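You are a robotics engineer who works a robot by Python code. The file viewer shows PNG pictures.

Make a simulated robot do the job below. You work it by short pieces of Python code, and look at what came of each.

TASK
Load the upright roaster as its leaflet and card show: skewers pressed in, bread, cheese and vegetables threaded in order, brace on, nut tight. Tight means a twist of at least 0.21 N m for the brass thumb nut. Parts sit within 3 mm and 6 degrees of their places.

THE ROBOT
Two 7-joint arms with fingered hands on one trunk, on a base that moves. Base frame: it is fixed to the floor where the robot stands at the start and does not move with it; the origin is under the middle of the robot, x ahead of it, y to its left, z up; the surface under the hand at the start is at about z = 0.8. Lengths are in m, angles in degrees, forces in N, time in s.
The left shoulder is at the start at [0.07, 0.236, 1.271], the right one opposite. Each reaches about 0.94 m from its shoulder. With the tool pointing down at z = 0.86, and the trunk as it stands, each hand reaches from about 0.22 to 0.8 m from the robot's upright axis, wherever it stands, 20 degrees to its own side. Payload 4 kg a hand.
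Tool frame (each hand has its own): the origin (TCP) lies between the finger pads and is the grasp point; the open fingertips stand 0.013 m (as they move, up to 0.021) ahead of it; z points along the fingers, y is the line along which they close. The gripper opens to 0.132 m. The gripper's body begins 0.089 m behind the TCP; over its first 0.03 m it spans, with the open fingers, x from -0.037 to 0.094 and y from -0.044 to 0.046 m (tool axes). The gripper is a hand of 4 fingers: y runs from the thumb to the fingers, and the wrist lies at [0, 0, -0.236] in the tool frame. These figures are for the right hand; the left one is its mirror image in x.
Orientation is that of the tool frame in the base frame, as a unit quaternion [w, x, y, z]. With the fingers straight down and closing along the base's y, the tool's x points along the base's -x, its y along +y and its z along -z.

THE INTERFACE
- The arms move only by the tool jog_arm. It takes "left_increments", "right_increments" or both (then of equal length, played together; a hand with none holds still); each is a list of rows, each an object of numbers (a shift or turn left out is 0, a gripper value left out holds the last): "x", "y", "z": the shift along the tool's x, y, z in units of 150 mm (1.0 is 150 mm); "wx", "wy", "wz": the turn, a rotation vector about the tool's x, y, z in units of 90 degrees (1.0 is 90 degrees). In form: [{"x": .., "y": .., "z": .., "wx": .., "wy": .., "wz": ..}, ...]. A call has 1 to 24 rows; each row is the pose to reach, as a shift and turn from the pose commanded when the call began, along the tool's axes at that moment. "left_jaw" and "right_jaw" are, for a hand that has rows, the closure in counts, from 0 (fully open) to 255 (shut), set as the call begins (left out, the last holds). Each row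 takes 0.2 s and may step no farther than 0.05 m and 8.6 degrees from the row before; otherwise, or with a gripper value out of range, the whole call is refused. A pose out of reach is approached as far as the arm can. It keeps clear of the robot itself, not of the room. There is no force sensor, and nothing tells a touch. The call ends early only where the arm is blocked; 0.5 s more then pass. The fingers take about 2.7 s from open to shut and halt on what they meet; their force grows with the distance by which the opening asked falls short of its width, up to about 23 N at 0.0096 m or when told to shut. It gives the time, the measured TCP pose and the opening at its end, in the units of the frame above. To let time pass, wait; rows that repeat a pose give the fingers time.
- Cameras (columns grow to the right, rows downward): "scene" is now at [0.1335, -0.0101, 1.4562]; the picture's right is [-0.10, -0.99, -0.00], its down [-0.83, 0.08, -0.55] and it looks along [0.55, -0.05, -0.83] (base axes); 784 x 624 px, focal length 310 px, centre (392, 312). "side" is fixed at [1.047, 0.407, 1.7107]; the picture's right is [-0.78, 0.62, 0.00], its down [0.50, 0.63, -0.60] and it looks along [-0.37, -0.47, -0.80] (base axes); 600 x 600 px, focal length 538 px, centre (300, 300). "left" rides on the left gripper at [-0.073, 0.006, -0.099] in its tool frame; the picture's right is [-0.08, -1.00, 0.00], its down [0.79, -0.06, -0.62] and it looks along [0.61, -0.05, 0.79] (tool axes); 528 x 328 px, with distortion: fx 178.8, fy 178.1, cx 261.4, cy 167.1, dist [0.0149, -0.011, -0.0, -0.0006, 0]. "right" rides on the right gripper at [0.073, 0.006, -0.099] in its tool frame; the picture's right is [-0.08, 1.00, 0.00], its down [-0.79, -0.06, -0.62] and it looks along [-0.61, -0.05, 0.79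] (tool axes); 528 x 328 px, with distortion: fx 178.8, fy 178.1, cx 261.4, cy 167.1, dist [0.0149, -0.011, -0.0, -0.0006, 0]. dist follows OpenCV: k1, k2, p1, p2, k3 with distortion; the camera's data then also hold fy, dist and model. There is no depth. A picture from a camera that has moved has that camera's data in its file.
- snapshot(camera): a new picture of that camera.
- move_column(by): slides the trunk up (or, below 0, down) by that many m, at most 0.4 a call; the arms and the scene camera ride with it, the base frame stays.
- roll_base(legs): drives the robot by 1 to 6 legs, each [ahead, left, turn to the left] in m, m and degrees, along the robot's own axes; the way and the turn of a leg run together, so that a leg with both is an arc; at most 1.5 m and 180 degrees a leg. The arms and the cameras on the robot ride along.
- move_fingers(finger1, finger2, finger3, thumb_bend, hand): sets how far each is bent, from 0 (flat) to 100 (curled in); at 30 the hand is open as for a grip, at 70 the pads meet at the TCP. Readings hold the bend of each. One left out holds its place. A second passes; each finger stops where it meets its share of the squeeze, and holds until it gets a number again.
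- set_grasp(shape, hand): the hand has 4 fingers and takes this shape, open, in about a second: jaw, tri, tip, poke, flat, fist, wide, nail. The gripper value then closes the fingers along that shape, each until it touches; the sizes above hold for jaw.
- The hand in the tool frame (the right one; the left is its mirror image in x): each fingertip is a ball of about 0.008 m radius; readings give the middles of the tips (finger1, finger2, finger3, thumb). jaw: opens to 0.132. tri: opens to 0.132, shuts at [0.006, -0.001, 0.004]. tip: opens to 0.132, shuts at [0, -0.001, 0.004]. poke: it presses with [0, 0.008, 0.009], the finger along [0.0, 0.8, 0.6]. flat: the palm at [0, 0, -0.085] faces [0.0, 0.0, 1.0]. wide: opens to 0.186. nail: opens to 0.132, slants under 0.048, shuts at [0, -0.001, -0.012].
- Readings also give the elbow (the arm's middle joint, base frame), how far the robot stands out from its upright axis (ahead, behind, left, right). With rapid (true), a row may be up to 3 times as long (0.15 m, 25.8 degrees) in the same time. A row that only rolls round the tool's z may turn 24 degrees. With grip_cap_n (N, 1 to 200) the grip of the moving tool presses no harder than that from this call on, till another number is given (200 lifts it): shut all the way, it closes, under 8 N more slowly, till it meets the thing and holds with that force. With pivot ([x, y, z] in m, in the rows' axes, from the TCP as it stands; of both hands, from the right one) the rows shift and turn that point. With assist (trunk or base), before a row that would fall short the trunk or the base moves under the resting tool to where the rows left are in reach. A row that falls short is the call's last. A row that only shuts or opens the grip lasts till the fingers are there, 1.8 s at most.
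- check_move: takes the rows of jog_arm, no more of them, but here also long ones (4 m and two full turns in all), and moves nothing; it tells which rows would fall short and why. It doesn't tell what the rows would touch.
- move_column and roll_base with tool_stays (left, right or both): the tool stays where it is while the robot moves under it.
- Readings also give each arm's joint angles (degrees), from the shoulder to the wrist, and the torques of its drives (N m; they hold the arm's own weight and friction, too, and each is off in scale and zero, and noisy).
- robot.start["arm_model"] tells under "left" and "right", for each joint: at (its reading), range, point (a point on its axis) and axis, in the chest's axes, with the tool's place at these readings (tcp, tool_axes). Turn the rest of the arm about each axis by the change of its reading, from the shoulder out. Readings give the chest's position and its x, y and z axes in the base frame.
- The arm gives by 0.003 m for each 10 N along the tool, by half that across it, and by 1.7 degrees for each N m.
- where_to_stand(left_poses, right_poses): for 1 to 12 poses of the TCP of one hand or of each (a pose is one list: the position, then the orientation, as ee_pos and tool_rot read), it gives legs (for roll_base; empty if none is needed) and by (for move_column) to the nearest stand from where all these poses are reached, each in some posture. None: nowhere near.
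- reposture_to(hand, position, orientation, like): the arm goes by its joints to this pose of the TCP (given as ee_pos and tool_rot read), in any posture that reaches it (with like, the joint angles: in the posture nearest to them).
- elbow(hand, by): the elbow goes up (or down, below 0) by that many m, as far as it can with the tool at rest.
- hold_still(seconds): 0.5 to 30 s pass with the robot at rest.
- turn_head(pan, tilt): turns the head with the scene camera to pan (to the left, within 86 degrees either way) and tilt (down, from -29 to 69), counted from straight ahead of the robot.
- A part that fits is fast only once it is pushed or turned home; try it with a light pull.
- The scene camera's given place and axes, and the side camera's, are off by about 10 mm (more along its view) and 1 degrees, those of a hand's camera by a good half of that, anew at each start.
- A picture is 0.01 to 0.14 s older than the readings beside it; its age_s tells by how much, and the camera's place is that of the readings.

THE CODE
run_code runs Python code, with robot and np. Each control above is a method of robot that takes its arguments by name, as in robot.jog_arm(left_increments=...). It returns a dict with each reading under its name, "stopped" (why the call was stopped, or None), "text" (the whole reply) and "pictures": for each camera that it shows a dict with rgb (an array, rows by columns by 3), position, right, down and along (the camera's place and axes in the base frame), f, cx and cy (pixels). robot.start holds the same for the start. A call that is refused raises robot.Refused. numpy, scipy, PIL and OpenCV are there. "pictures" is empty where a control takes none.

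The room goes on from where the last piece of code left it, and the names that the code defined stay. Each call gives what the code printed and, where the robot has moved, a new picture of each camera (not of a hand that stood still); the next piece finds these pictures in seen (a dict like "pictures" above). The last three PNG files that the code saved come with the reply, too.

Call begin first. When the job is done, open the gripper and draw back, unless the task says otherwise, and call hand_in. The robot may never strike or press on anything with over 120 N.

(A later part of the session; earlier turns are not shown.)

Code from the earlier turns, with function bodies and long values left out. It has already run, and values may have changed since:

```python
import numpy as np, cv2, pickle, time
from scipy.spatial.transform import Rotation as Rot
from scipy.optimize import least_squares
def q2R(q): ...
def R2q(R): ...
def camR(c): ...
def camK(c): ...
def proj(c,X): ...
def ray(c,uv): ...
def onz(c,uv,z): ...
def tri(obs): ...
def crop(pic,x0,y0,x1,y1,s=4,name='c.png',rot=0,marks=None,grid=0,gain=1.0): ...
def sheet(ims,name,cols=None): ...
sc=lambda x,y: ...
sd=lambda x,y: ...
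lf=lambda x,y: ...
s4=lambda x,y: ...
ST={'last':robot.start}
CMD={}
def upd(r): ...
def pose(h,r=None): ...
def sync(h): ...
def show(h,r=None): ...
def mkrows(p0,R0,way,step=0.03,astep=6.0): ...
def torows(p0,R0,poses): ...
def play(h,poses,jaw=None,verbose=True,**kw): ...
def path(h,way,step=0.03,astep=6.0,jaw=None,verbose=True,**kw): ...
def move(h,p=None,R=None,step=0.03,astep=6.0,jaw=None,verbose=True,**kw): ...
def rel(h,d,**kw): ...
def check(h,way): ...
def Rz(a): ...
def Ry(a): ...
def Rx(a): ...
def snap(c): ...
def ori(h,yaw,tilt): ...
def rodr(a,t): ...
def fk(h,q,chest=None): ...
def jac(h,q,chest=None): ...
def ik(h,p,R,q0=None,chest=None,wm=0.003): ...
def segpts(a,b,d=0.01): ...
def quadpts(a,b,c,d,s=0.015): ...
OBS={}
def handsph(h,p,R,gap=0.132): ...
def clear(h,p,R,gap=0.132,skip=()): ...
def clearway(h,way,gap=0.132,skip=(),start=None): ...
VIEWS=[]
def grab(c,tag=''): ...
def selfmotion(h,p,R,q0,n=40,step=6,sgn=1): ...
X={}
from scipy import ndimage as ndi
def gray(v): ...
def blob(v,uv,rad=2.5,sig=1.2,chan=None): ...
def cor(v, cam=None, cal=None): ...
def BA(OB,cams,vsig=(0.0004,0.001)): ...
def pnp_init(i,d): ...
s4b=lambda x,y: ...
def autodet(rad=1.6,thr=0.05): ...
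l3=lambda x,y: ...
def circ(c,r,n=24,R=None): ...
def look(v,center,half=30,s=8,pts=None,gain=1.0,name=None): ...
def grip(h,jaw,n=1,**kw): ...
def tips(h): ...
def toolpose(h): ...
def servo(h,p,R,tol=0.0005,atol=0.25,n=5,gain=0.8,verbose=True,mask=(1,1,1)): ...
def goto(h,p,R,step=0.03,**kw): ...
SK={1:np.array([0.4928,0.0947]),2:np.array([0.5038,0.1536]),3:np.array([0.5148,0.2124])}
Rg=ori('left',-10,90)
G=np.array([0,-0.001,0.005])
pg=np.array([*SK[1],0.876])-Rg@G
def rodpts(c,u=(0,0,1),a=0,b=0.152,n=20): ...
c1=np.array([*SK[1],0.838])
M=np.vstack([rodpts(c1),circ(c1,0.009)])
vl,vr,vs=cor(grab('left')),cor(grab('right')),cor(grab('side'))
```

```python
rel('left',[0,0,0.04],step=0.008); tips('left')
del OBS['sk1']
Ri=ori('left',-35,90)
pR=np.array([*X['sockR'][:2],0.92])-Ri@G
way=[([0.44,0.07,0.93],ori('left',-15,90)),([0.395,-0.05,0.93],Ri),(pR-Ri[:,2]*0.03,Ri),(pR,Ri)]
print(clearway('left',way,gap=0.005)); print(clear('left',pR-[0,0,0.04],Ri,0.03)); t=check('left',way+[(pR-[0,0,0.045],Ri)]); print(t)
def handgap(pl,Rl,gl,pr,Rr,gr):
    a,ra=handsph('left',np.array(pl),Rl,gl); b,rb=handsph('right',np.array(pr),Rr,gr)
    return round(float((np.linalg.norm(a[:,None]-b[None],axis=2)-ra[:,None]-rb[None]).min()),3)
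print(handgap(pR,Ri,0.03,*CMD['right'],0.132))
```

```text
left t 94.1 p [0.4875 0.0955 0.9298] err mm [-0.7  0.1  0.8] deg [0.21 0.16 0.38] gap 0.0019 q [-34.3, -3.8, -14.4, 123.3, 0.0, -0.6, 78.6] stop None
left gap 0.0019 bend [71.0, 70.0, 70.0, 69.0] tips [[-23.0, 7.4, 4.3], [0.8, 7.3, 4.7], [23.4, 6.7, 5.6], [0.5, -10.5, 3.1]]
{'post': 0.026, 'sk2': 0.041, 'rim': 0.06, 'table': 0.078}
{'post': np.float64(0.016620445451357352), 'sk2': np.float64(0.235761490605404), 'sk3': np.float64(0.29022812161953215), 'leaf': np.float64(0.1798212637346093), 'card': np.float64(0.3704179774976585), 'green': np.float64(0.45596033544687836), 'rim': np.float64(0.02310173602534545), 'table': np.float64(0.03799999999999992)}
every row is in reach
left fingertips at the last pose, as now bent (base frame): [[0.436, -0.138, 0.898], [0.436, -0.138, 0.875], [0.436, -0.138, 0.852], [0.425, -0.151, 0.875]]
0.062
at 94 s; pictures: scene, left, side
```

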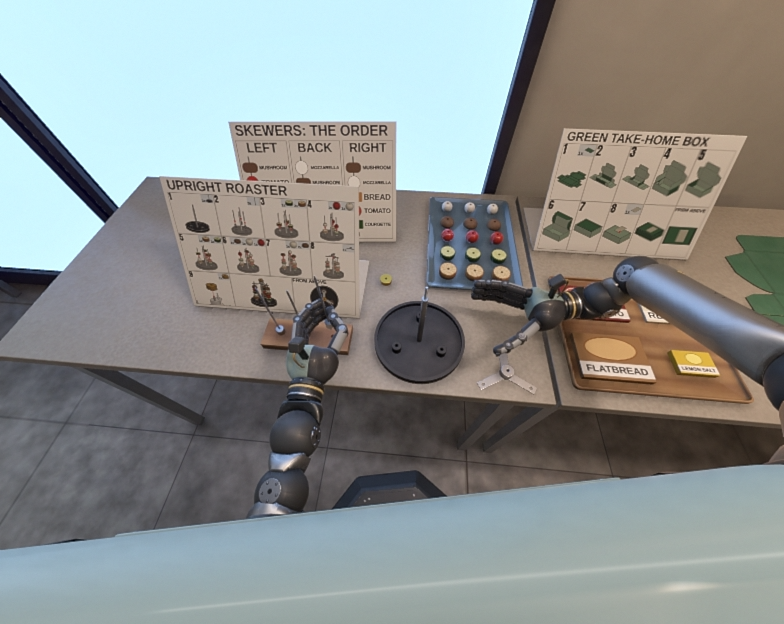

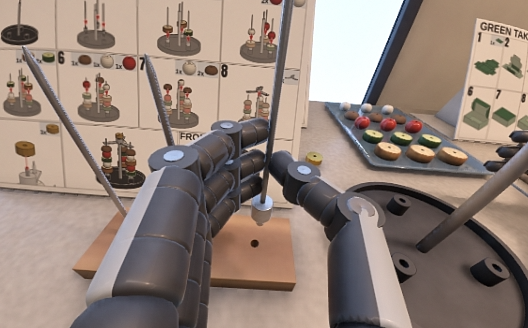

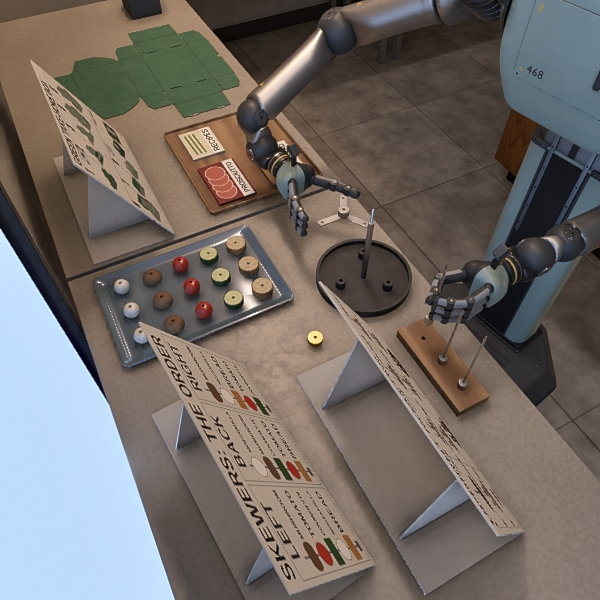

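```python
wr=[([0.42,-0.245,0.885],ori('right',80,80))]
print(clearway('right',wr), handgap(pR-[0,0,0.03],Ri,0.03,*wr[0],0.132))
path('right',wr)
path('left',way,step=0.015,astep=4); servo('left',pR,Ri); tips('left')
vl,vr,vs,vc=[cor(grab(k)) for k in ('left','right','side','scene')]
p,R=pose('left'); cc=p+R@np.array([0.038,-0.002,0.004])
M=np.vstack([rodpts(cc),circ(cc,0.009),circ(X['sockR'],0.009),X['sockR'][None]])
sheet([look(vl,cc-[0,0,.02],40,8,M),look(vr,cc-[0,0,.02],40,8,M,gain=1.3),look(vs,cc,40,8,M),look(vc,cc,40,8,M)],'a.png',2)
```

```text
{'table': 0.052, 'rim': 0.061, 'post': 0.127, 'green': 0.258} 0.056
right t 95.2 p [ 0.4183 -0.2446  0.8862] err mm [-1.7  0.4  1.2] deg [-0.18  0.12  0.03] gap 0.1319 q [-2.5, 63.8, -20.4, 94.3, -48.7, 49.9, 108.1] stop None
left t 99.8 p [ 0.4271 -0.1406  0.9193] err mm [-1.2  1.7 -0.7] deg [0.1  0.05 0.18] gap 0.0018 q [-28.3, -4.9, -34.6, 111.8, -5.0, -1.9, 70.7] stop None
left servo it 4 err mm [ 0.1 -1.2  0. ] deg [-0.28  0.17  0.26] cmd off [ 0.7 -1.6  0.6]
left gap 0.0018 bend [71.0, 71.0, 70.0, 69.0] tips [[-23.0, 7.4, 4.3], [0.8, 7.3, 4.7], [23.4, 6.7, 5.6], [0.5, -10.5, 3.1]]
at 103 s; pictures: scene, right, left, side, a.png
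```

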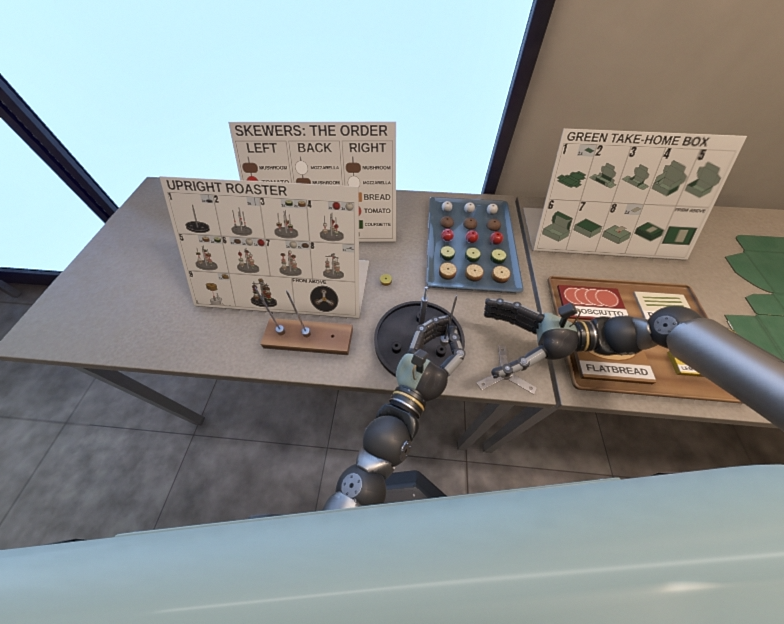

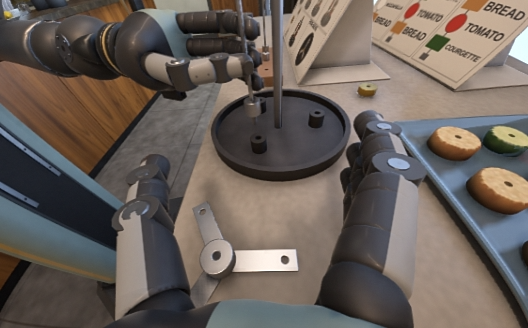

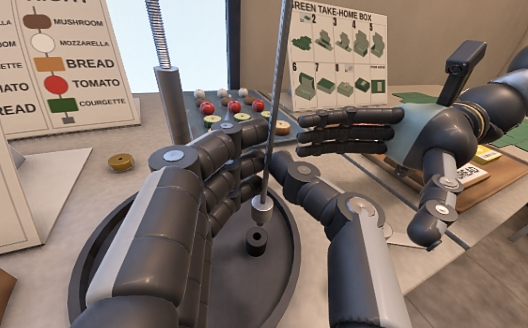

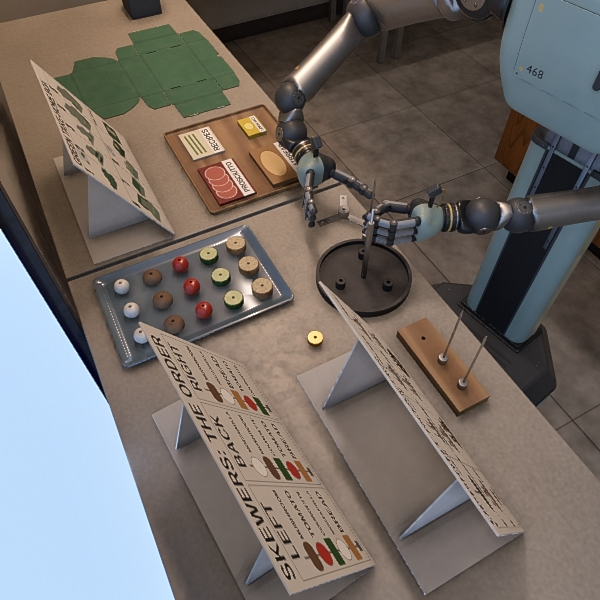

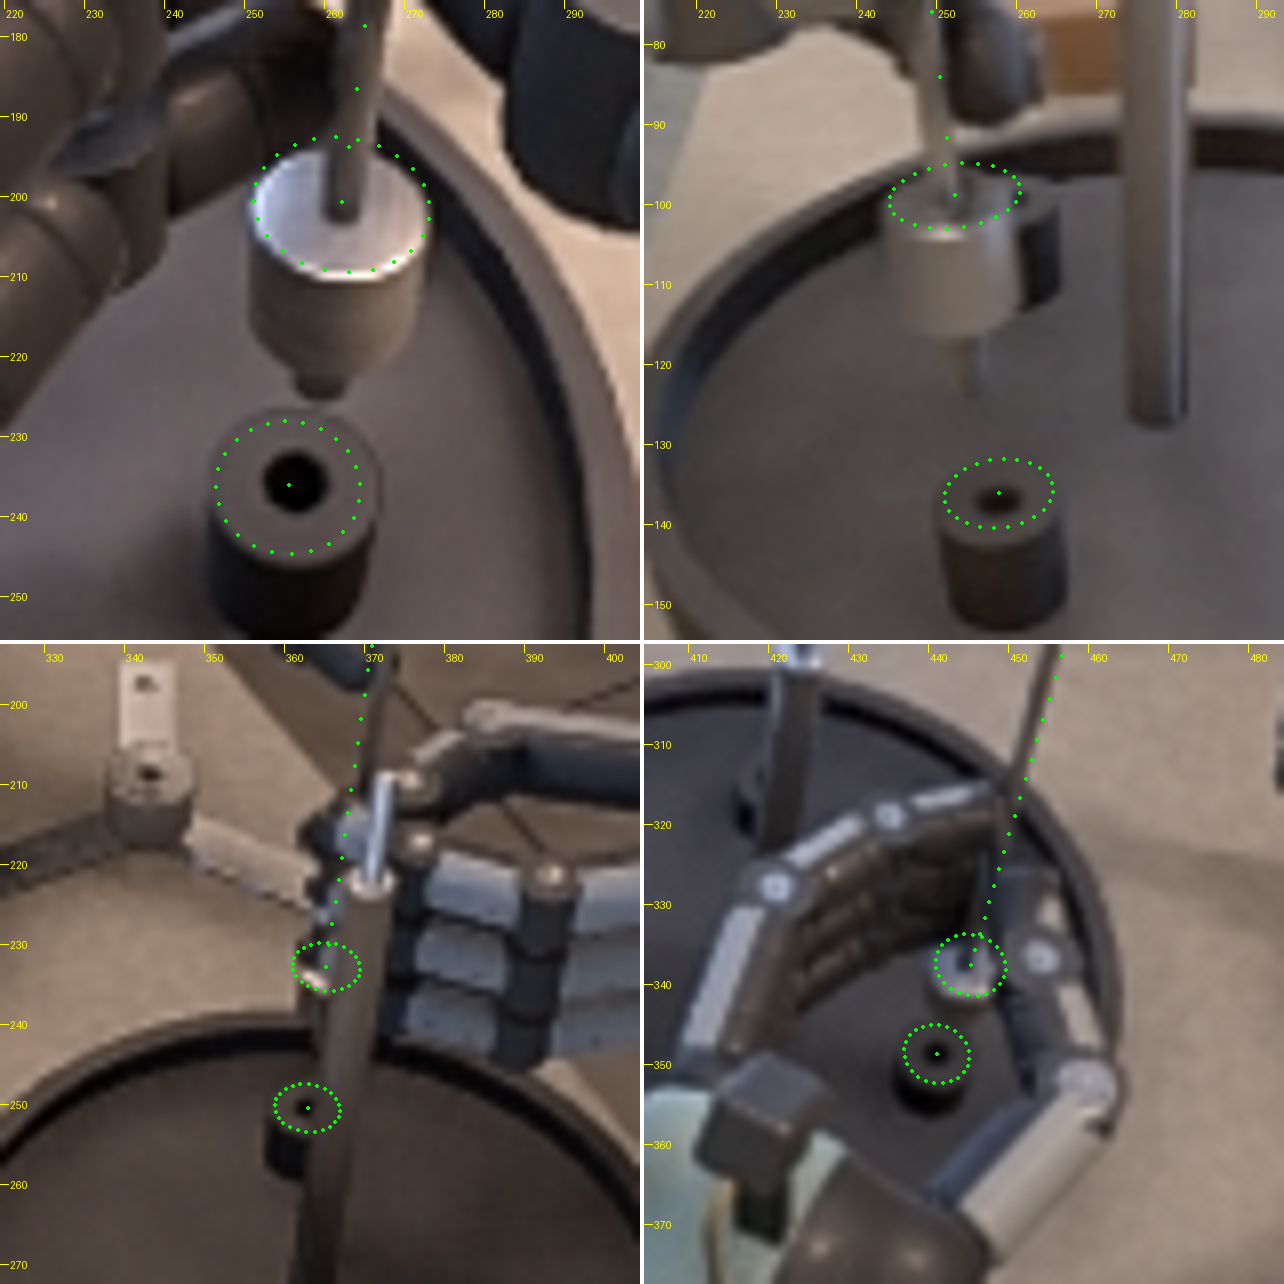

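```python
lib6=r'''
def sample(img,uv):
    return np.stack([ndi.map_coordinates(img[...,k],[uv[...,1],uv[...,0]],order=3,mode='nearest',prefilter=False) for k in range(3)],-1)
def prep(v):
    if '_s' not in v:
        a=np.log(v['rgb'].astype(np.float32)+20); v['_s']=np.stack([ndi.spline_filter(a[...,k],3,mode='nearest') for k in range(3)],-1)
    return v['_s']
def rodline(v,A,B,r=0.002,srch=4.0,n=40):
    # find the rod near the projection of A-B; returns two image points on its centre line
    Pn=np.array(A)+np.outer(np.linspace(0,1,200),np.array(B)-np.array(A)); u=proj(v,Pn); H,W=v['rgb'].shape[:2]
    dep=(Pn-v['position'])@v['along']
    ok=(u[:,0]>6)&(u[:,0]<W-7)&(u[:,1]>4)&(u[:,1]<H-5)&(dep>0.03)
    if ok.sum()<15: return None
    Pn=Pn[ok]; Pn=Pn[np.linspace(0,len(Pn)-1,n).astype(int)]; u=proj(v,Pn)
    d=u[-1]-u[0]; Ln=np.linalg.norm(d); d/=Ln; nr=np.array([-d[1],d[0]])
    ax=(np.array(B)-A)/np.linalg.norm(np.array(B)-A); side=np.cross(Pn-v['position'],ax); side/=np.linalg.norm(side,axis=1)[:,None]
    hw=np.abs((proj(v,Pn+side*r)-u)@nr)
    offs=np.arange(-srch-1,srch+1.01,0.1); img=prep(v); Sx=0
    def grad(o):
        uv=u[:,None]+o[...,None]*nr
        return np.linalg.norm(sample(img,uv+0.4*nr)-sample(img,uv-0.4*nr),axis=-1)
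    Sx=np.sqrt(np.minimum(grad(offs[None]-hw[:,None]),0.8)*np.minimum(grad(offs[None]+hw[:,None]),0.8))
    t=((u-u[0])@d)/Ln; g=np.arange(-srch,srch+.01,0.1); a,b=np.meshgrid(g,g,indexing='ij')
    idx=np.rint((a[...,None]*(1-t)+b[...,None]*t-offs[0])/0.1).astype(int)
    sc_=Sx[np.arange(n),idx].mean(-1); k=np.unravel_index(sc_.argmax(),sc_.shape)
    return u[0]+nr*g[k[0]],u[-1]+nr*g[k[1]],Pn[0],Pn[-1],float(sc_.max())
def fitrod(items,c,u=(0,0,1),r=0.002,srch=4.0,prior=None):
    # items: (view, from, to) distances along the rod from point c
    c=np.array(c,float); u=np.array(u,float); u/=np.linalg.norm(u); L=[]
    for v,a,b in items:
        o=rodline(v,c+u*a,c+u*b,r,srch)
        if o is not None: L.append((v,o))
    def f(x):
        res=[]
        for v,o in L:
            n=np.cross(ray(v,o[0]),ray(v,o[1])); n/=np.linalg.norm(n)
            for Pn in o[2:4]:
                dz=Pn[2]-c[2]; Q=np.array([x[0]+x[2]*dz,x[1]+x[3]*dz,Pn[2]])-v['position']
                res.append(n@Q/np.hypot(0.0004,0.25*np.linalg.norm(Q)/v['f']))
        return np.r_[res,(x-x0)/np.array([.01,.01,.1,.1])]
    x0=np.array([c[0],c[1],u[0]/u[2],u[1]/u[2]]); s=least_squares(f,x0,x_scale=.001,loss='soft_l1')
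    uu=np.array([s.x[2],s.x[3],1]); uu/=np.linalg.norm(uu)
    print('rod at',np.r_[s.x[:2],c[2]],'lean deg',np.degrees(s.x[2:]).round(2),'res',f(s.x)[:-4].round(1),'score',[round(o[4],2) for _,o in L])
    return np.r_[s.x[:2],c[2]],uu
def circ(c,r,n=24,R=None):
    a=np.linspace(0,2*np.pi,n,endpoint=False); d=np.stack([np.cos(a),np.sin(a),0*a],1)*r
    return np.array(c)+(d if R is None else d@R.T)
def align(a,b):
    a=np.array(a,float)/np.linalg.norm(a); b=np.array(b,float)/np.linalg.norm(b); w=np.cross(a,b); s=np.linalg.norm(w)
    return np.eye(3) if s<1e-9 else Rot.from_rotvec(w/s*np.arctan2(s,a@b)).as_matrix()
'''
open('lib6.py','w').write(lib6); exec(lib6)
c,u=fitrod([(vl,0.003,0.012),(vl,0.07,0.135),(vr,0.05,0.12),(vs,0.09,0.14),(vc,0.085,0.14)],cc,srch=5)
c,u=fitrod([(vl,0.003,0.135),(vr,0.003,0.12),(vs,0.09,0.14),(vc,0.085,0.14)],c,u,srch=2.5)
M=np.vstack([rodpts(c,u,-0.03),circ(c,0.009),circ(c-u*.014,0.009,12),circ(c-u*.028,0.003,8)])
sheet([look(vl,c+u*.05,110,3,M),look(vr,c+u*.02,66,5,M,gain=1.3),look(vs,c+u*.09,33,10,M),look(vc,c+u*.08,33,10,M)],'a.png',2)
```

```text
rod at [ 0.4298 -0.1472  0.882 ] lean deg [-0.8   1.24] res [ 0.2 -0.1 -0.7 -1.1  0.3 -0.7  0.   0.1  1.4  1. ] score [0.45, 0.33, 0.35, 0.28, 0.6]
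rod at [ 0.4294 -0.1468  0.882 ] lean deg [-0.54  1.14] res [ 0.  -1.9  0.3 -0.7  0.3 -0.3  0.7  0.6] score [0.41, 0.32, 0.28, 0.56]
at 103 s; pictures: a.png
```

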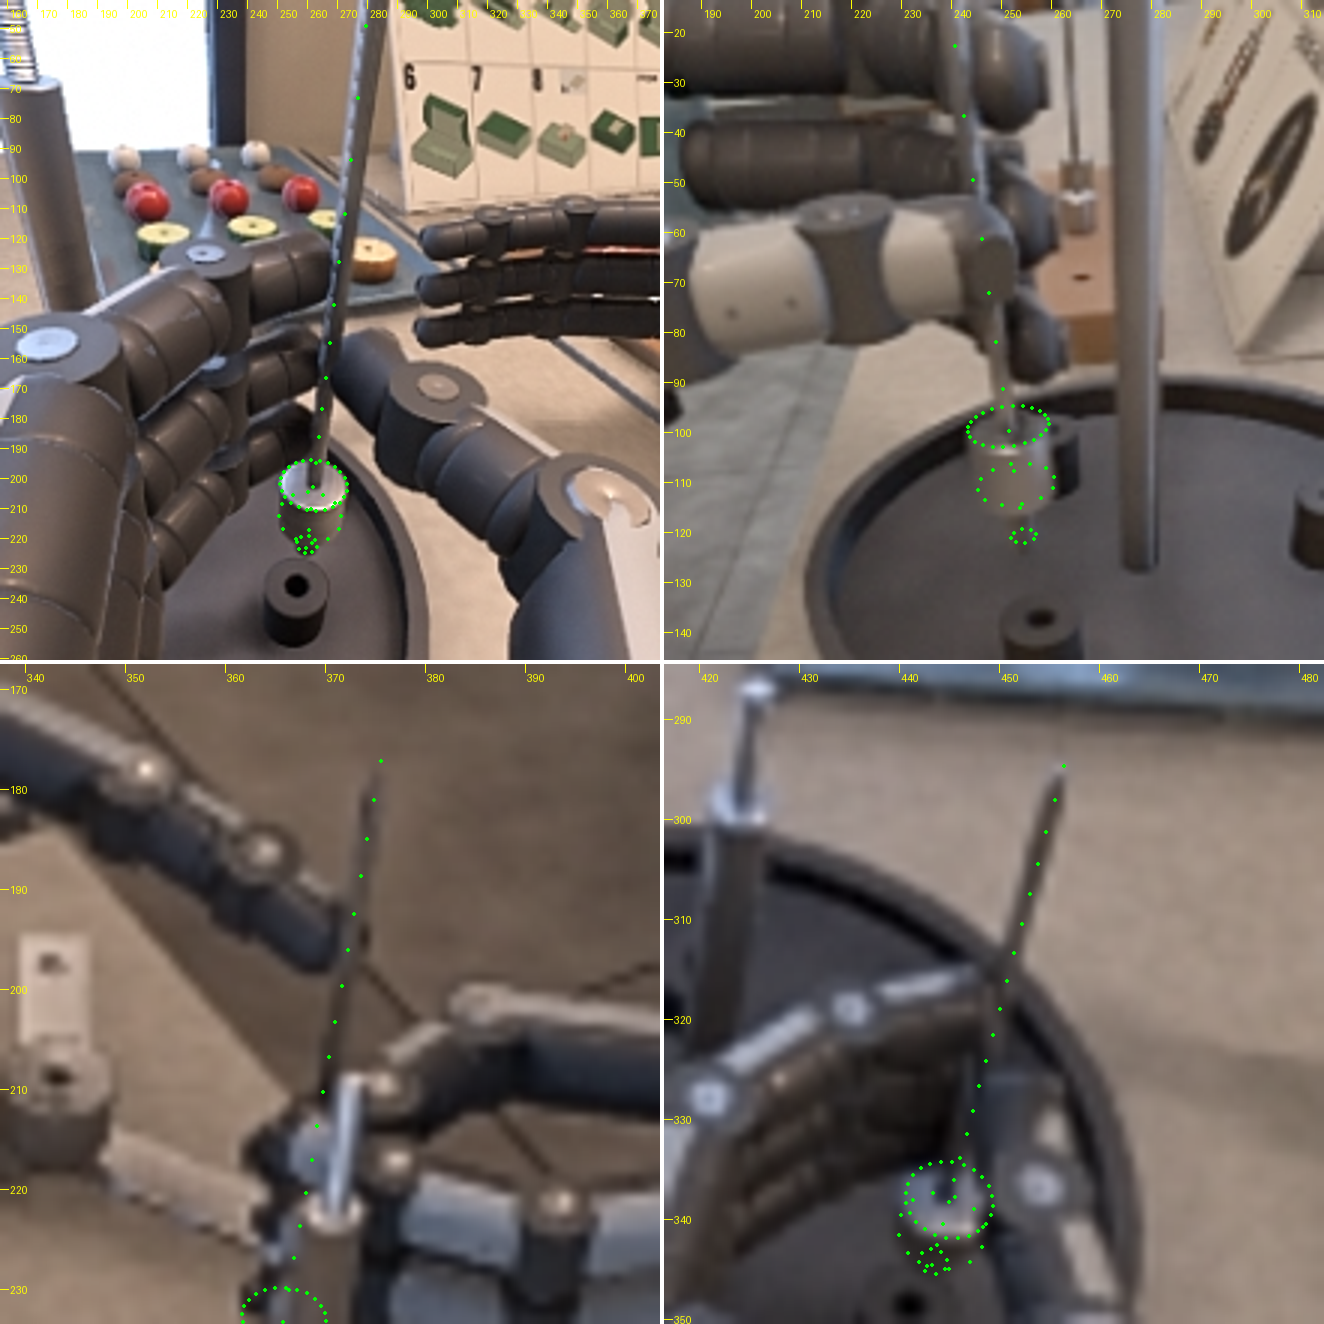

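```python
def hold(h,c,u):
    p,R=pose(h); return R.T@(c-p),R.T@u
def place(h,H,c,Rn,u=(0,0,1)):
    R=align(Rn@H[1],u)@Rn; return np.array(c)-R@H[0],R
def held(h,H):
    p,R=pose(h); return p+R@H[0],R@H[1]
H=hold('left',c-u*0.001,u); print(H)
pt,Rt=place('left',H,X['sockR']+[0,0,0.030+0.0035],Ri)
goto('left',pt,Rt,step=0.006,tol=0.0004)
def skview(sock,half=30):
    global vl,vr
    vl,vr=[cor(grab(k)) for k in ('left','right')]
    c,u=held('left',H)
    M=np.vstack([rodpts(c,u,-0.03),circ(c,0.009),circ(c-u*.014,0.009,12),circ(c-u*.030,0.003,8)])
    M2=circ(sock,0.010)
    ims=[]
    for v in (vl,vr):
        u0=proj(v,sock+[0,0,.012]); mk=[(*a,(0,255,0)) for a in proj(v,M)]+[(*a,(255,0,0)) for a in proj(v,M2)]
        ims.append(crop(v,u0[0]-half,u0[1]-half,u0[0]+half,u0[1]+half,12,None,marks=mk,grid=10,gain=1.5))
    sheet(ims,'a.png')
skview(X['sockR'])
```

```text
(array([ 0.039 , -0.0019,  0.0027]), array([-0.9998,  0.0051, -0.0188]))
left servo it 4 err mm [-2.2 -0.2  0.3] deg [0.18 0.15 0.2 ] cmd off [-1.2 -1.   0.8]
at 106 s; pictures: scene, left, side, a.png
```

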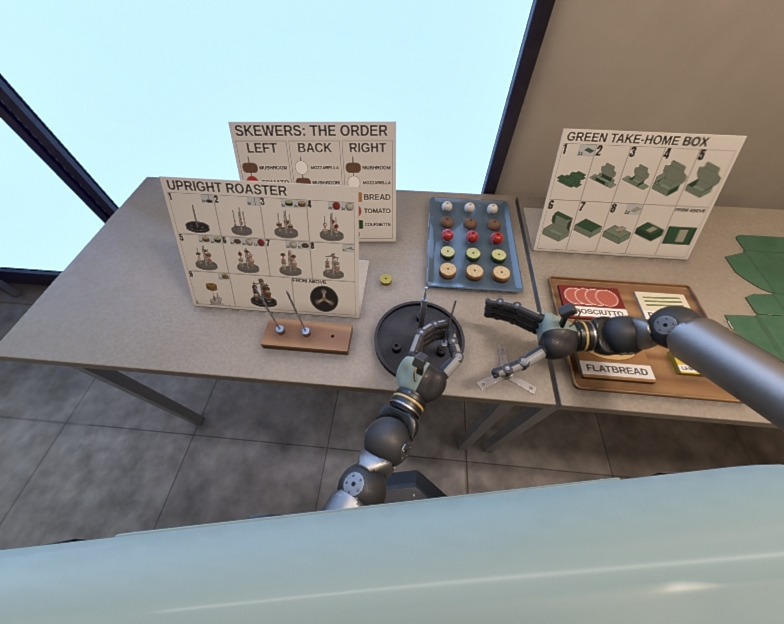

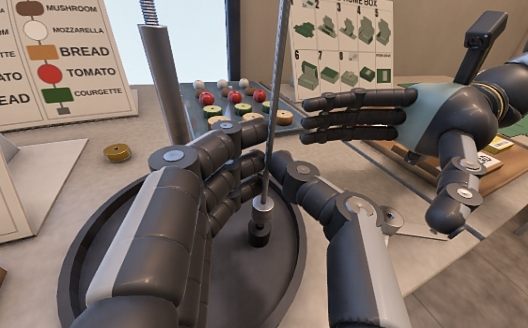

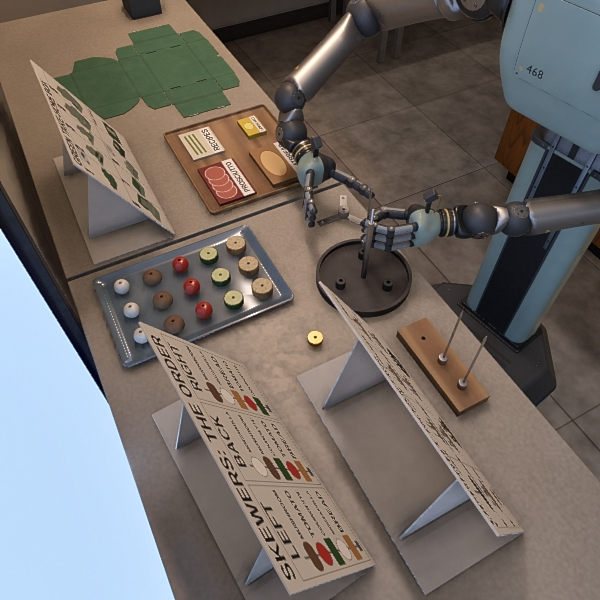

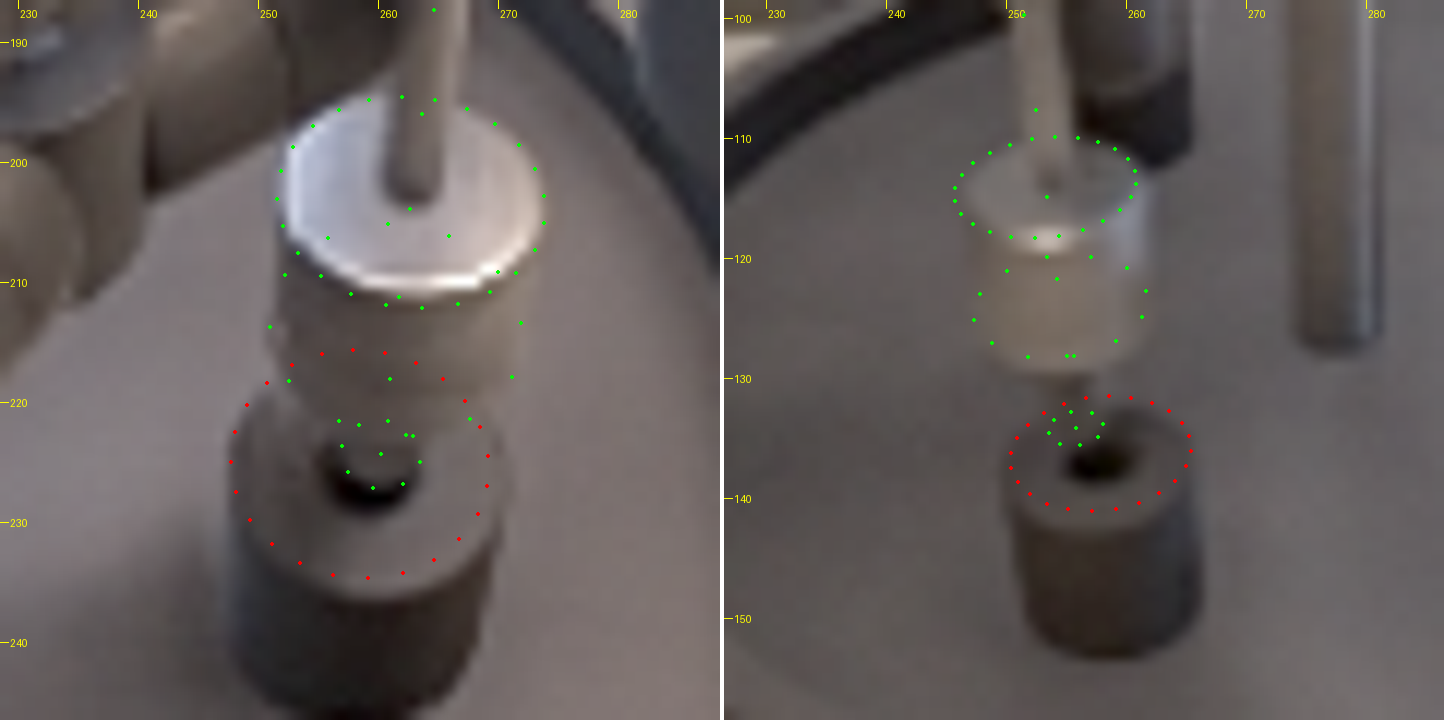

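```python
rel('left',[0,0,0.006])
def st_(h): 
    p,R=pose(h); return ((p-pt)*1e3).round(1),np.degrees(Rot.from_matrix(R@Rt.T).as_rotvec()).round(2)
for d in [0,0.0005,0.0005,0.0005,0.0005,0.0005,0.0005,0.0005,0.0005,0,0,-0.0005,-0.0005,-0.0005,-0.0005,-0.0005,-0.0005]:
    rel('left',[d,0,0],verbose=False); a=st_('left'); t0=ST['last']['time_s']
    upd(robot.hold_still(seconds=0.5)); b=st_('left')
    print(t0,'cmd',((CMD['left'][0]-pt)*1e3).round(1),'meas',*a,'later',*b,ST['last']['left_joint angles'],ST['last']['chest position'])
```

```text
left t 106.5 p [ 0.4291 -0.1423  0.9065] err mm [-0.8  2.2 -1.7] deg [0.25 0.27 0.37] gap 0.0007 q [-27.4, -4.4, -35.3, 110.3, -3.5, -1.9, 71.0] stop None
106.8 cmd [-1.2 -1.   6.8] meas [-1.8  1.3  5.3] [0.08 0.1  0.26] later [-1.7  1.3  5.3] [0.1  0.17 0.28] [-27.4, -4.4, -35.3, 110.2, -3.5, -1.8, 71.0] [0.0009, -0.0025, 1.2619]
107.9 cmd [-0.7 -1.   6.8] meas [-1.   1.5  6.1] [0.15 0.07 0.18] later [-1.1  1.5  6.1] [0.15 0.07 0.18] [-27.2, -4.4, -35.2, 110.2, -3.5, -1.9, 71.1] [0.0009, -0.0025, 1.2619]
108.7 cmd [-0.2 -1.   6.8] meas [-1.1  1.5  6.1] [0.15 0.07 0.03] later [-1.1  1.5  6.1] [0.08 0.1  0.1 ] [-27.2, -4.4, -35.2, 110.2, -3.5, -1.9, 71.1] [0.0009, -0.0025, 1.2619]
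109.7 cmd [ 0.3 -1.   6.8] meas [1.2 1.5 7. ] [0.18 0.15 0.2 ] later [1.2 1.5 6.9] [0.15 0.07 0.18] [-27.0, -4.5, -35.2, 110.1, -3.6, -2.0, 71.1] [0.0009, -0.0025, 1.2619]
110.7 cmd [ 0.8 -1.   6.8] meas [0.4 1.1 7.4] [0.08 0.1  0.1 ] later [0.3 1.  7.4] [0.08 0.1  0.26] [-27.1, -4.5, -35.2, 110.3, -3.5, -2.2, 71.1] [0.0009, -0.0025, 1.2619]
111.7 cmd [ 1.3 -1.   6.8] meas [1.7 1.9 6.4] [0.15 0.07 0.18] later [1.7 1.8 6.3] [0.08 0.1  0.26] [-26.9, -4.5, -35.1, 110.2, -3.6, -2.2, 71.2] [0.0009, -0.0025, 1.2619]
112.7 cmd [ 1.8 -1.   6.8] meas [1.9 1.9 6.7] [0.08 0.1  0.1 ] later [1.9 1.9 6.7] [0.26 0.12 0.28] [-26.8, -4.6, -35.1, 110.1, -3.6, -2.3, 71.3] [0.0009, -0.0025, 1.2619]
113.5 cmd [ 2.3 -1.   6.8] meas [1.9 1.9 6.7] [0.2  0.23 0.18] later [1.9 1.9 6.7] [0.08 0.1  0.26] [-26.8, -4.6, -35.1, 110.1, -3.6, -2.3, 71.3] [0.0009, -0.0025, 1.2619]
114.3 cmd [ 2.8 -1.   6.8] meas [1.9 1.9 6.7] [0.08 0.1  0.1 ] later [1.9 1.9 6.7] [0.18 0.15 0.36] [-26.8, -4.6, -35.1, 110.1, -3.6, -2.3, 71.3] [0.0009, -0.0025, 1.2619]
115.1 cmd [ 2.8 -1.   6.8] meas [1.9 1.9 6.7] [0.18 0.15 0.36] later [1.9 1.9 6.7] [0.15 0.07 0.18] [-26.8, -4.6, -35.1, 110.1, -3.6, -2.3, 71.3] [0.0009, -0.0025, 1.2619]
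115.9 cmd [ 2.8 -1.   6.8] meas [1.9 1.9 6.7] [0.15 0.07 0.18] later [1.9 1.9 6.7] [0.15 0.07 0.18] [-26.8, -4.6, -35.1, 110.1, -3.6, -2.3, 71.3] [0.0009, -0.0025, 1.2619]
116.8 cmd [ 2.3 -1.   6.8] meas [2.2 0.5 5.2] [0.15 0.07 0.03] later [2.2 0.5 5.2] [0.15 0.07 0.03] [-26.7, -4.5, -35.0, 110.0, -3.6, -2.2, 71.3] [0.0009, -0.0025, 1.2619]
118.0 cmd [ 1.8 -1.   6.8] meas [0.8 1.4 7.1] [0.18 0.15 0.2 ] later [0.9 1.5 7.1] [0.18 0.15 0.2 ] [-26.9, -4.5, -35.1, 110.1, -3.6, -2.1, 71.3] [0.0008, -0.0025, 1.2619]
119.2 cmd [ 1.3 -1.   6.8] meas [1.8 0.8 5.1] [0.18 0.15 0.2 ] later [1.8 1.  5.2] [0.18 0.15 0.2 ] [-26.9, -4.5, -35.1, 110.0, -3.6, -2.0, 71.2] [0.0008, -0.0025, 1.2619]
119.9 cmd [ 0.8 -1.   6.8] meas [1.7 1.  5.2] [0.18 0.15 0.2 ] later [1.7 1.  5.1] [0.18 0.15 0.2 ] [-26.9, -4.5, -35.1, 110.0, -3.6, -2.0, 71.2] [0.0008, -0.0025, 1.2619]
121.1 cmd [ 0.3 -1.   6.8] meas [1.2 0.3 5.8] [ 0.05  0.02 -0.08] later [1.3 0.3 5.8] [0.1  0.17 0.28] [-27.0, -4.6, -35.2, 110.0, -3.5, -2.0, 71.1] [0.0008, -0.0025, 1.2619]
122.0 cmd [-0.2 -1.   6.8] meas [-1.  -0.3  7.4] [0.2  0.23 0.18] later [-1.  -0.2  7.5] [0.08 0.1  0.26] [-27.2, -4.5, -35.3, 110.1, -3.5, -1.9, 71.0] [0.0009, -0.0025, 1.2619]
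at 123 s; pictures: scene, left, side
```

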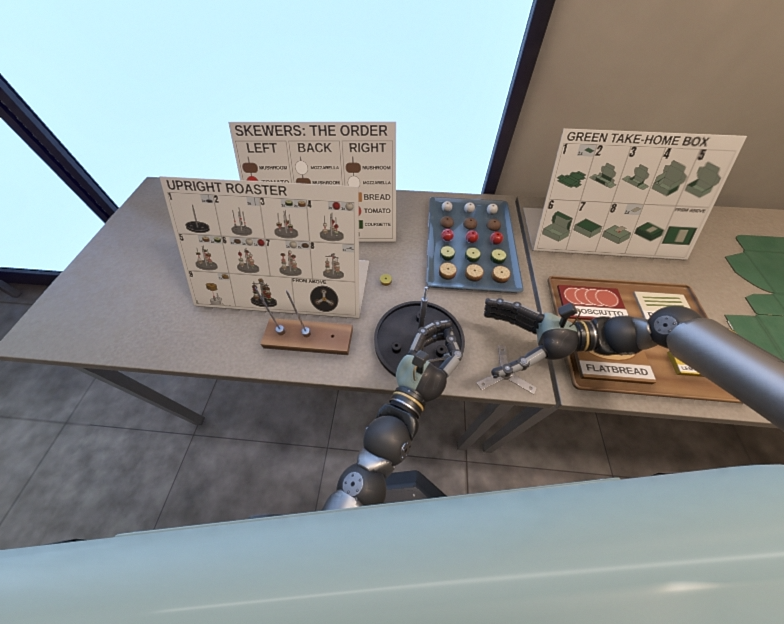

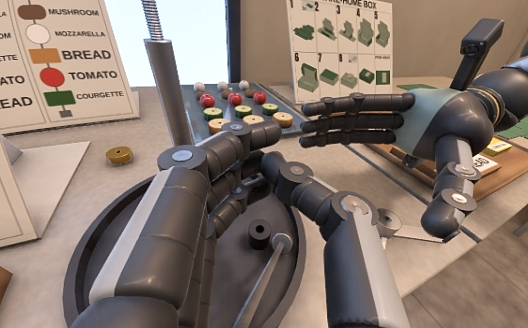

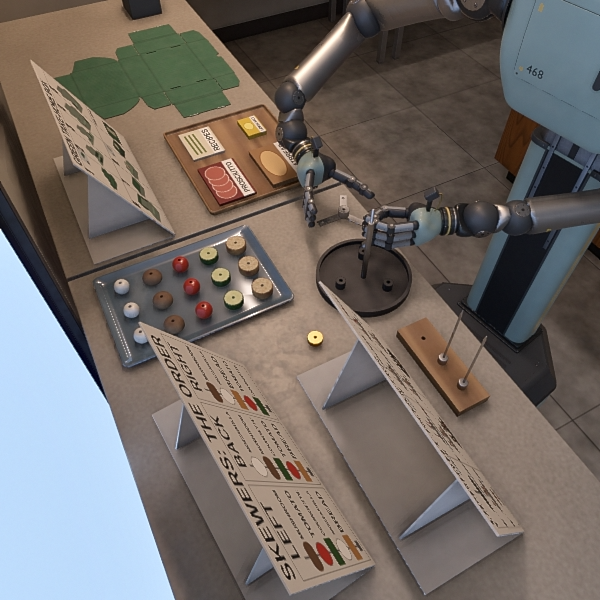

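```python
tips('left')
vl,vr,vs,vc=[cor(grab(k)) for k in ('left','right','side','scene')]
sheet([crop(vl,170,100,400,328,4,None,grid=10,gain=1.4),crop(vr,90,0,320,200,4,None,grid=10,gain=1.6)],'a.png')
sheet([crop(vc,380,290,480,400,8,None,grid=10,gain=1.4),crop(vs,340,190,450,300,8,None,grid=10,gain=1.4)],'b.png')
```

```text
left gap 0.0 bend [73.0, 71.0, 73.0, 73.0] tips [[-23.2, 0.9, 3.1], [0.3, 6.1, 4.8], [22.0, 0.8, 2.4], [0.2, -3.9, 0.9]]
at 123 s; pictures: a.png, b.png
```

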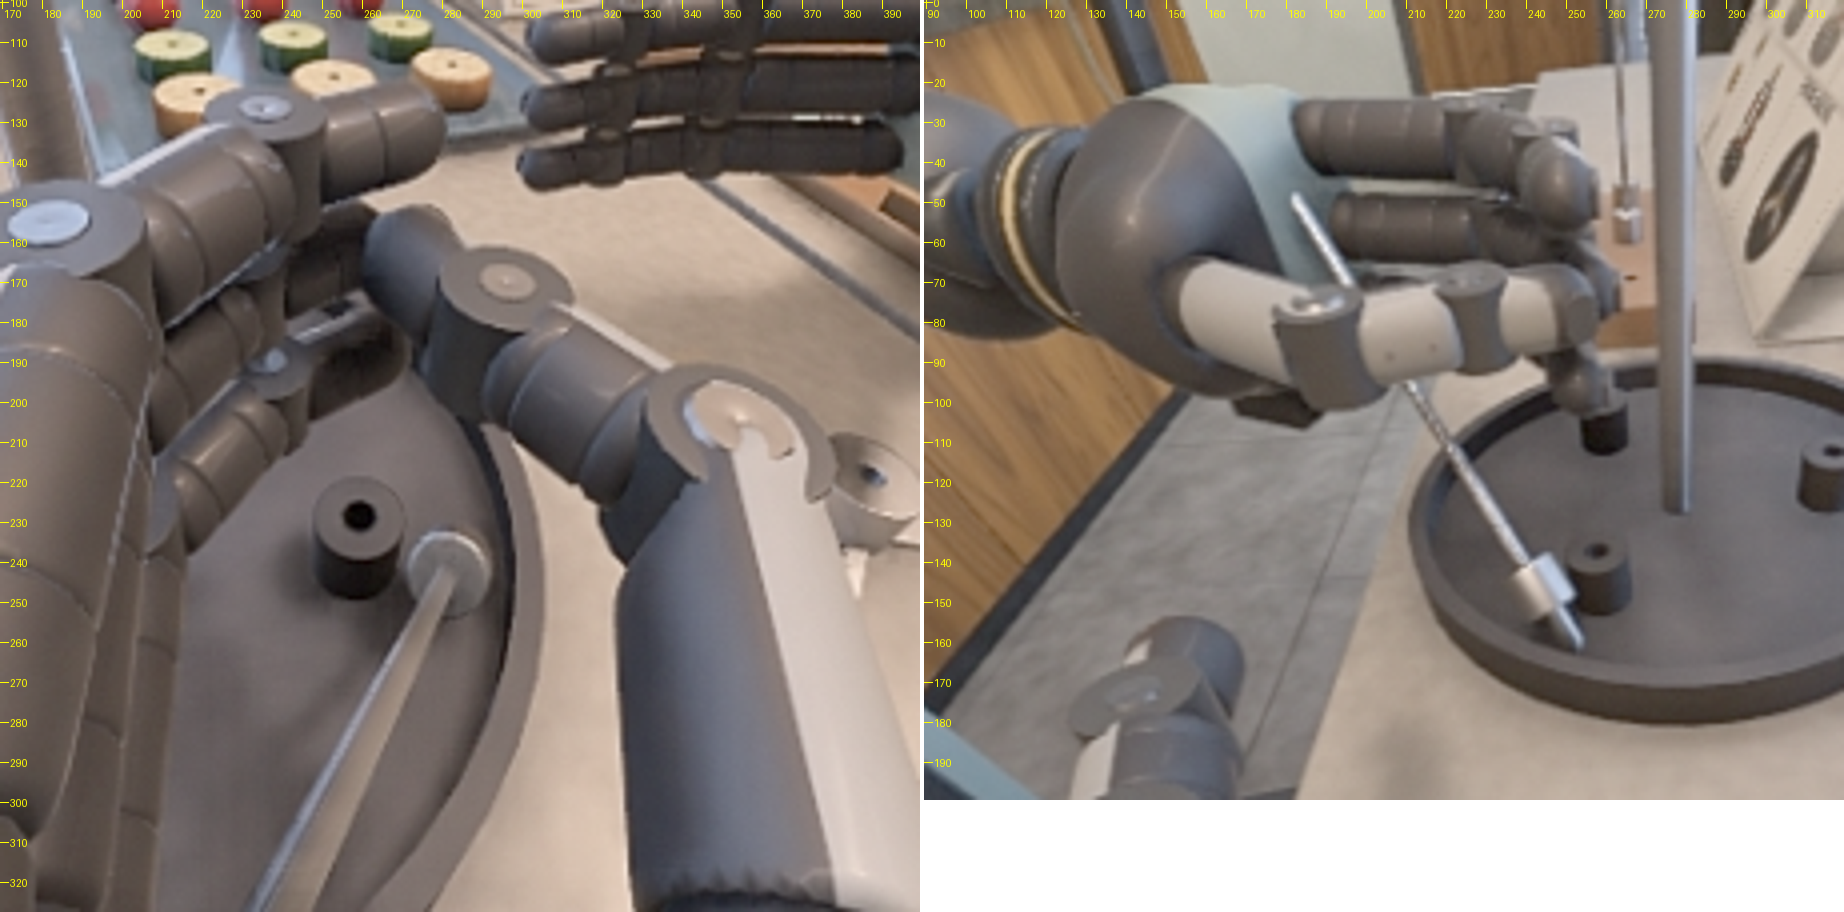

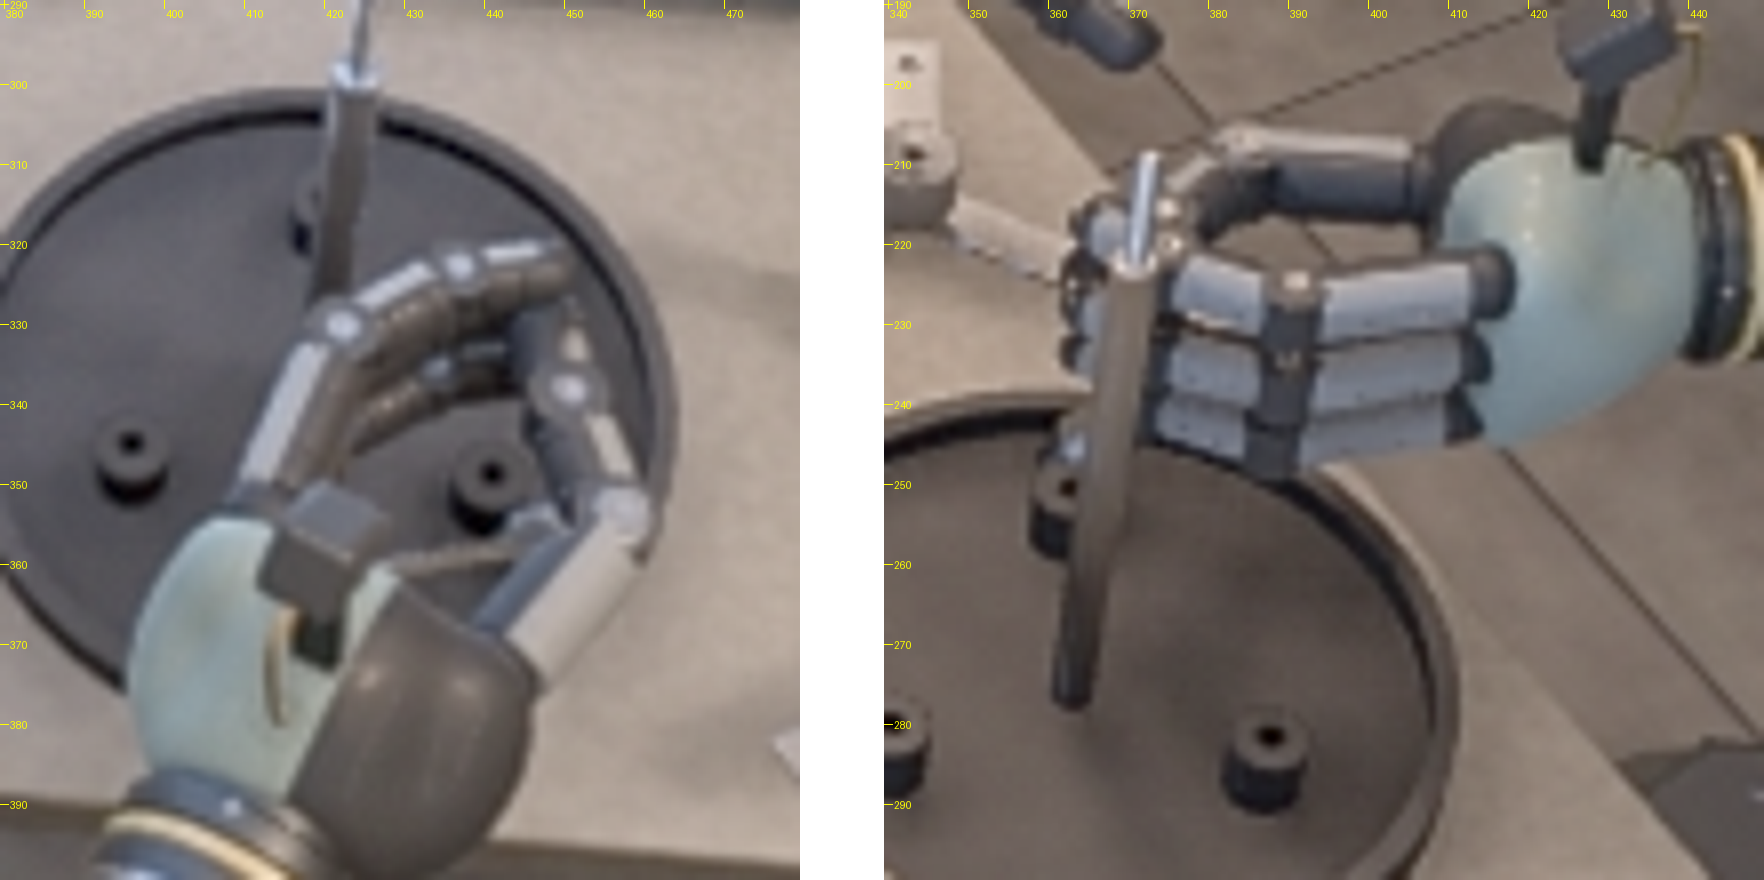

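```python
idx=[i for i,v in enumerate(VIEWS) if v['cam']=='left' and v['read']['time_s']>86 ] if all('read' in v for v in VIEWS[4:]) and False else [i for i,v in enumerate(VIEWS) if v['cam']=='left' and 'read' in v and v['read']['time_s']>86]
print([(i,VIEWS[i]['read']['time_s']) for i in idx])
sheet([crop(VIEWS[i],240,110,300,235,6,None,grid=10,gain=1.4) for i in idx[1:5]],'a.png')
a4=lambda x,y:(170+x/4-.5,100+y/4-.5); b4=lambda x,y:(90+(x-924)/4-.5,y/4-.5)
ctop=tri([(vl,a4(449,573)),(vr,b4(1530,572)),(vc,(446.3,356.3))]); print(ctop)
nl=np.cross(ray(vl,a4(449,573)),ray(vl,a4(278,908))); nr=np.cross(ray(vr,b4(1530,572)),ray(vr,b4(1296,196)))
u=np.cross(nl,nr); u/=np.linalg.norm(u); u*=np.sign(u[2]); c=ctop[0]; print(u,'tip',c+u*.152,'pin',c-u*.032)
p,R=pose('left'); print('tip in tool',R.T@(c+u*.152-p),'collar in tool',R.T@(c-p))
M=np.vstack([rodpts(c,u,-0.032,0.152,24),circ(c,0.009,R=align([0,0,1],u))])
sheet([crop(vl,170,100,400,328,3,None,marks=proj(vl,M),gain=1.4),crop(vr,90,0,320,200,3,None,marks=proj(vr,M),gain=1.6),crop(vc,380,290,480,400,6,None,marks=proj(vc,M),gain=1.4)],'b.png')
```

```text
[(34, 87.2), (37, 91.0), (40, 92.7), (43, 102.5), (47, 105.9), (49, 122.5)]
(array([ 0.4094, -0.1545,  0.8312]), [[-1.6, -0.5], [0.5, -0.7], [0.8, 0.9]])
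[-0.3576  0.5556  0.7506] tip [ 0.3551 -0.07    0.9453] pin [ 0.4209 -0.1723  0.8072]
tip in tool [-0.0341  0.018  -0.1044] collar in tool [ 0.0778 -0.0211 -0.0092]
at 123 s; pictures: a.png
```

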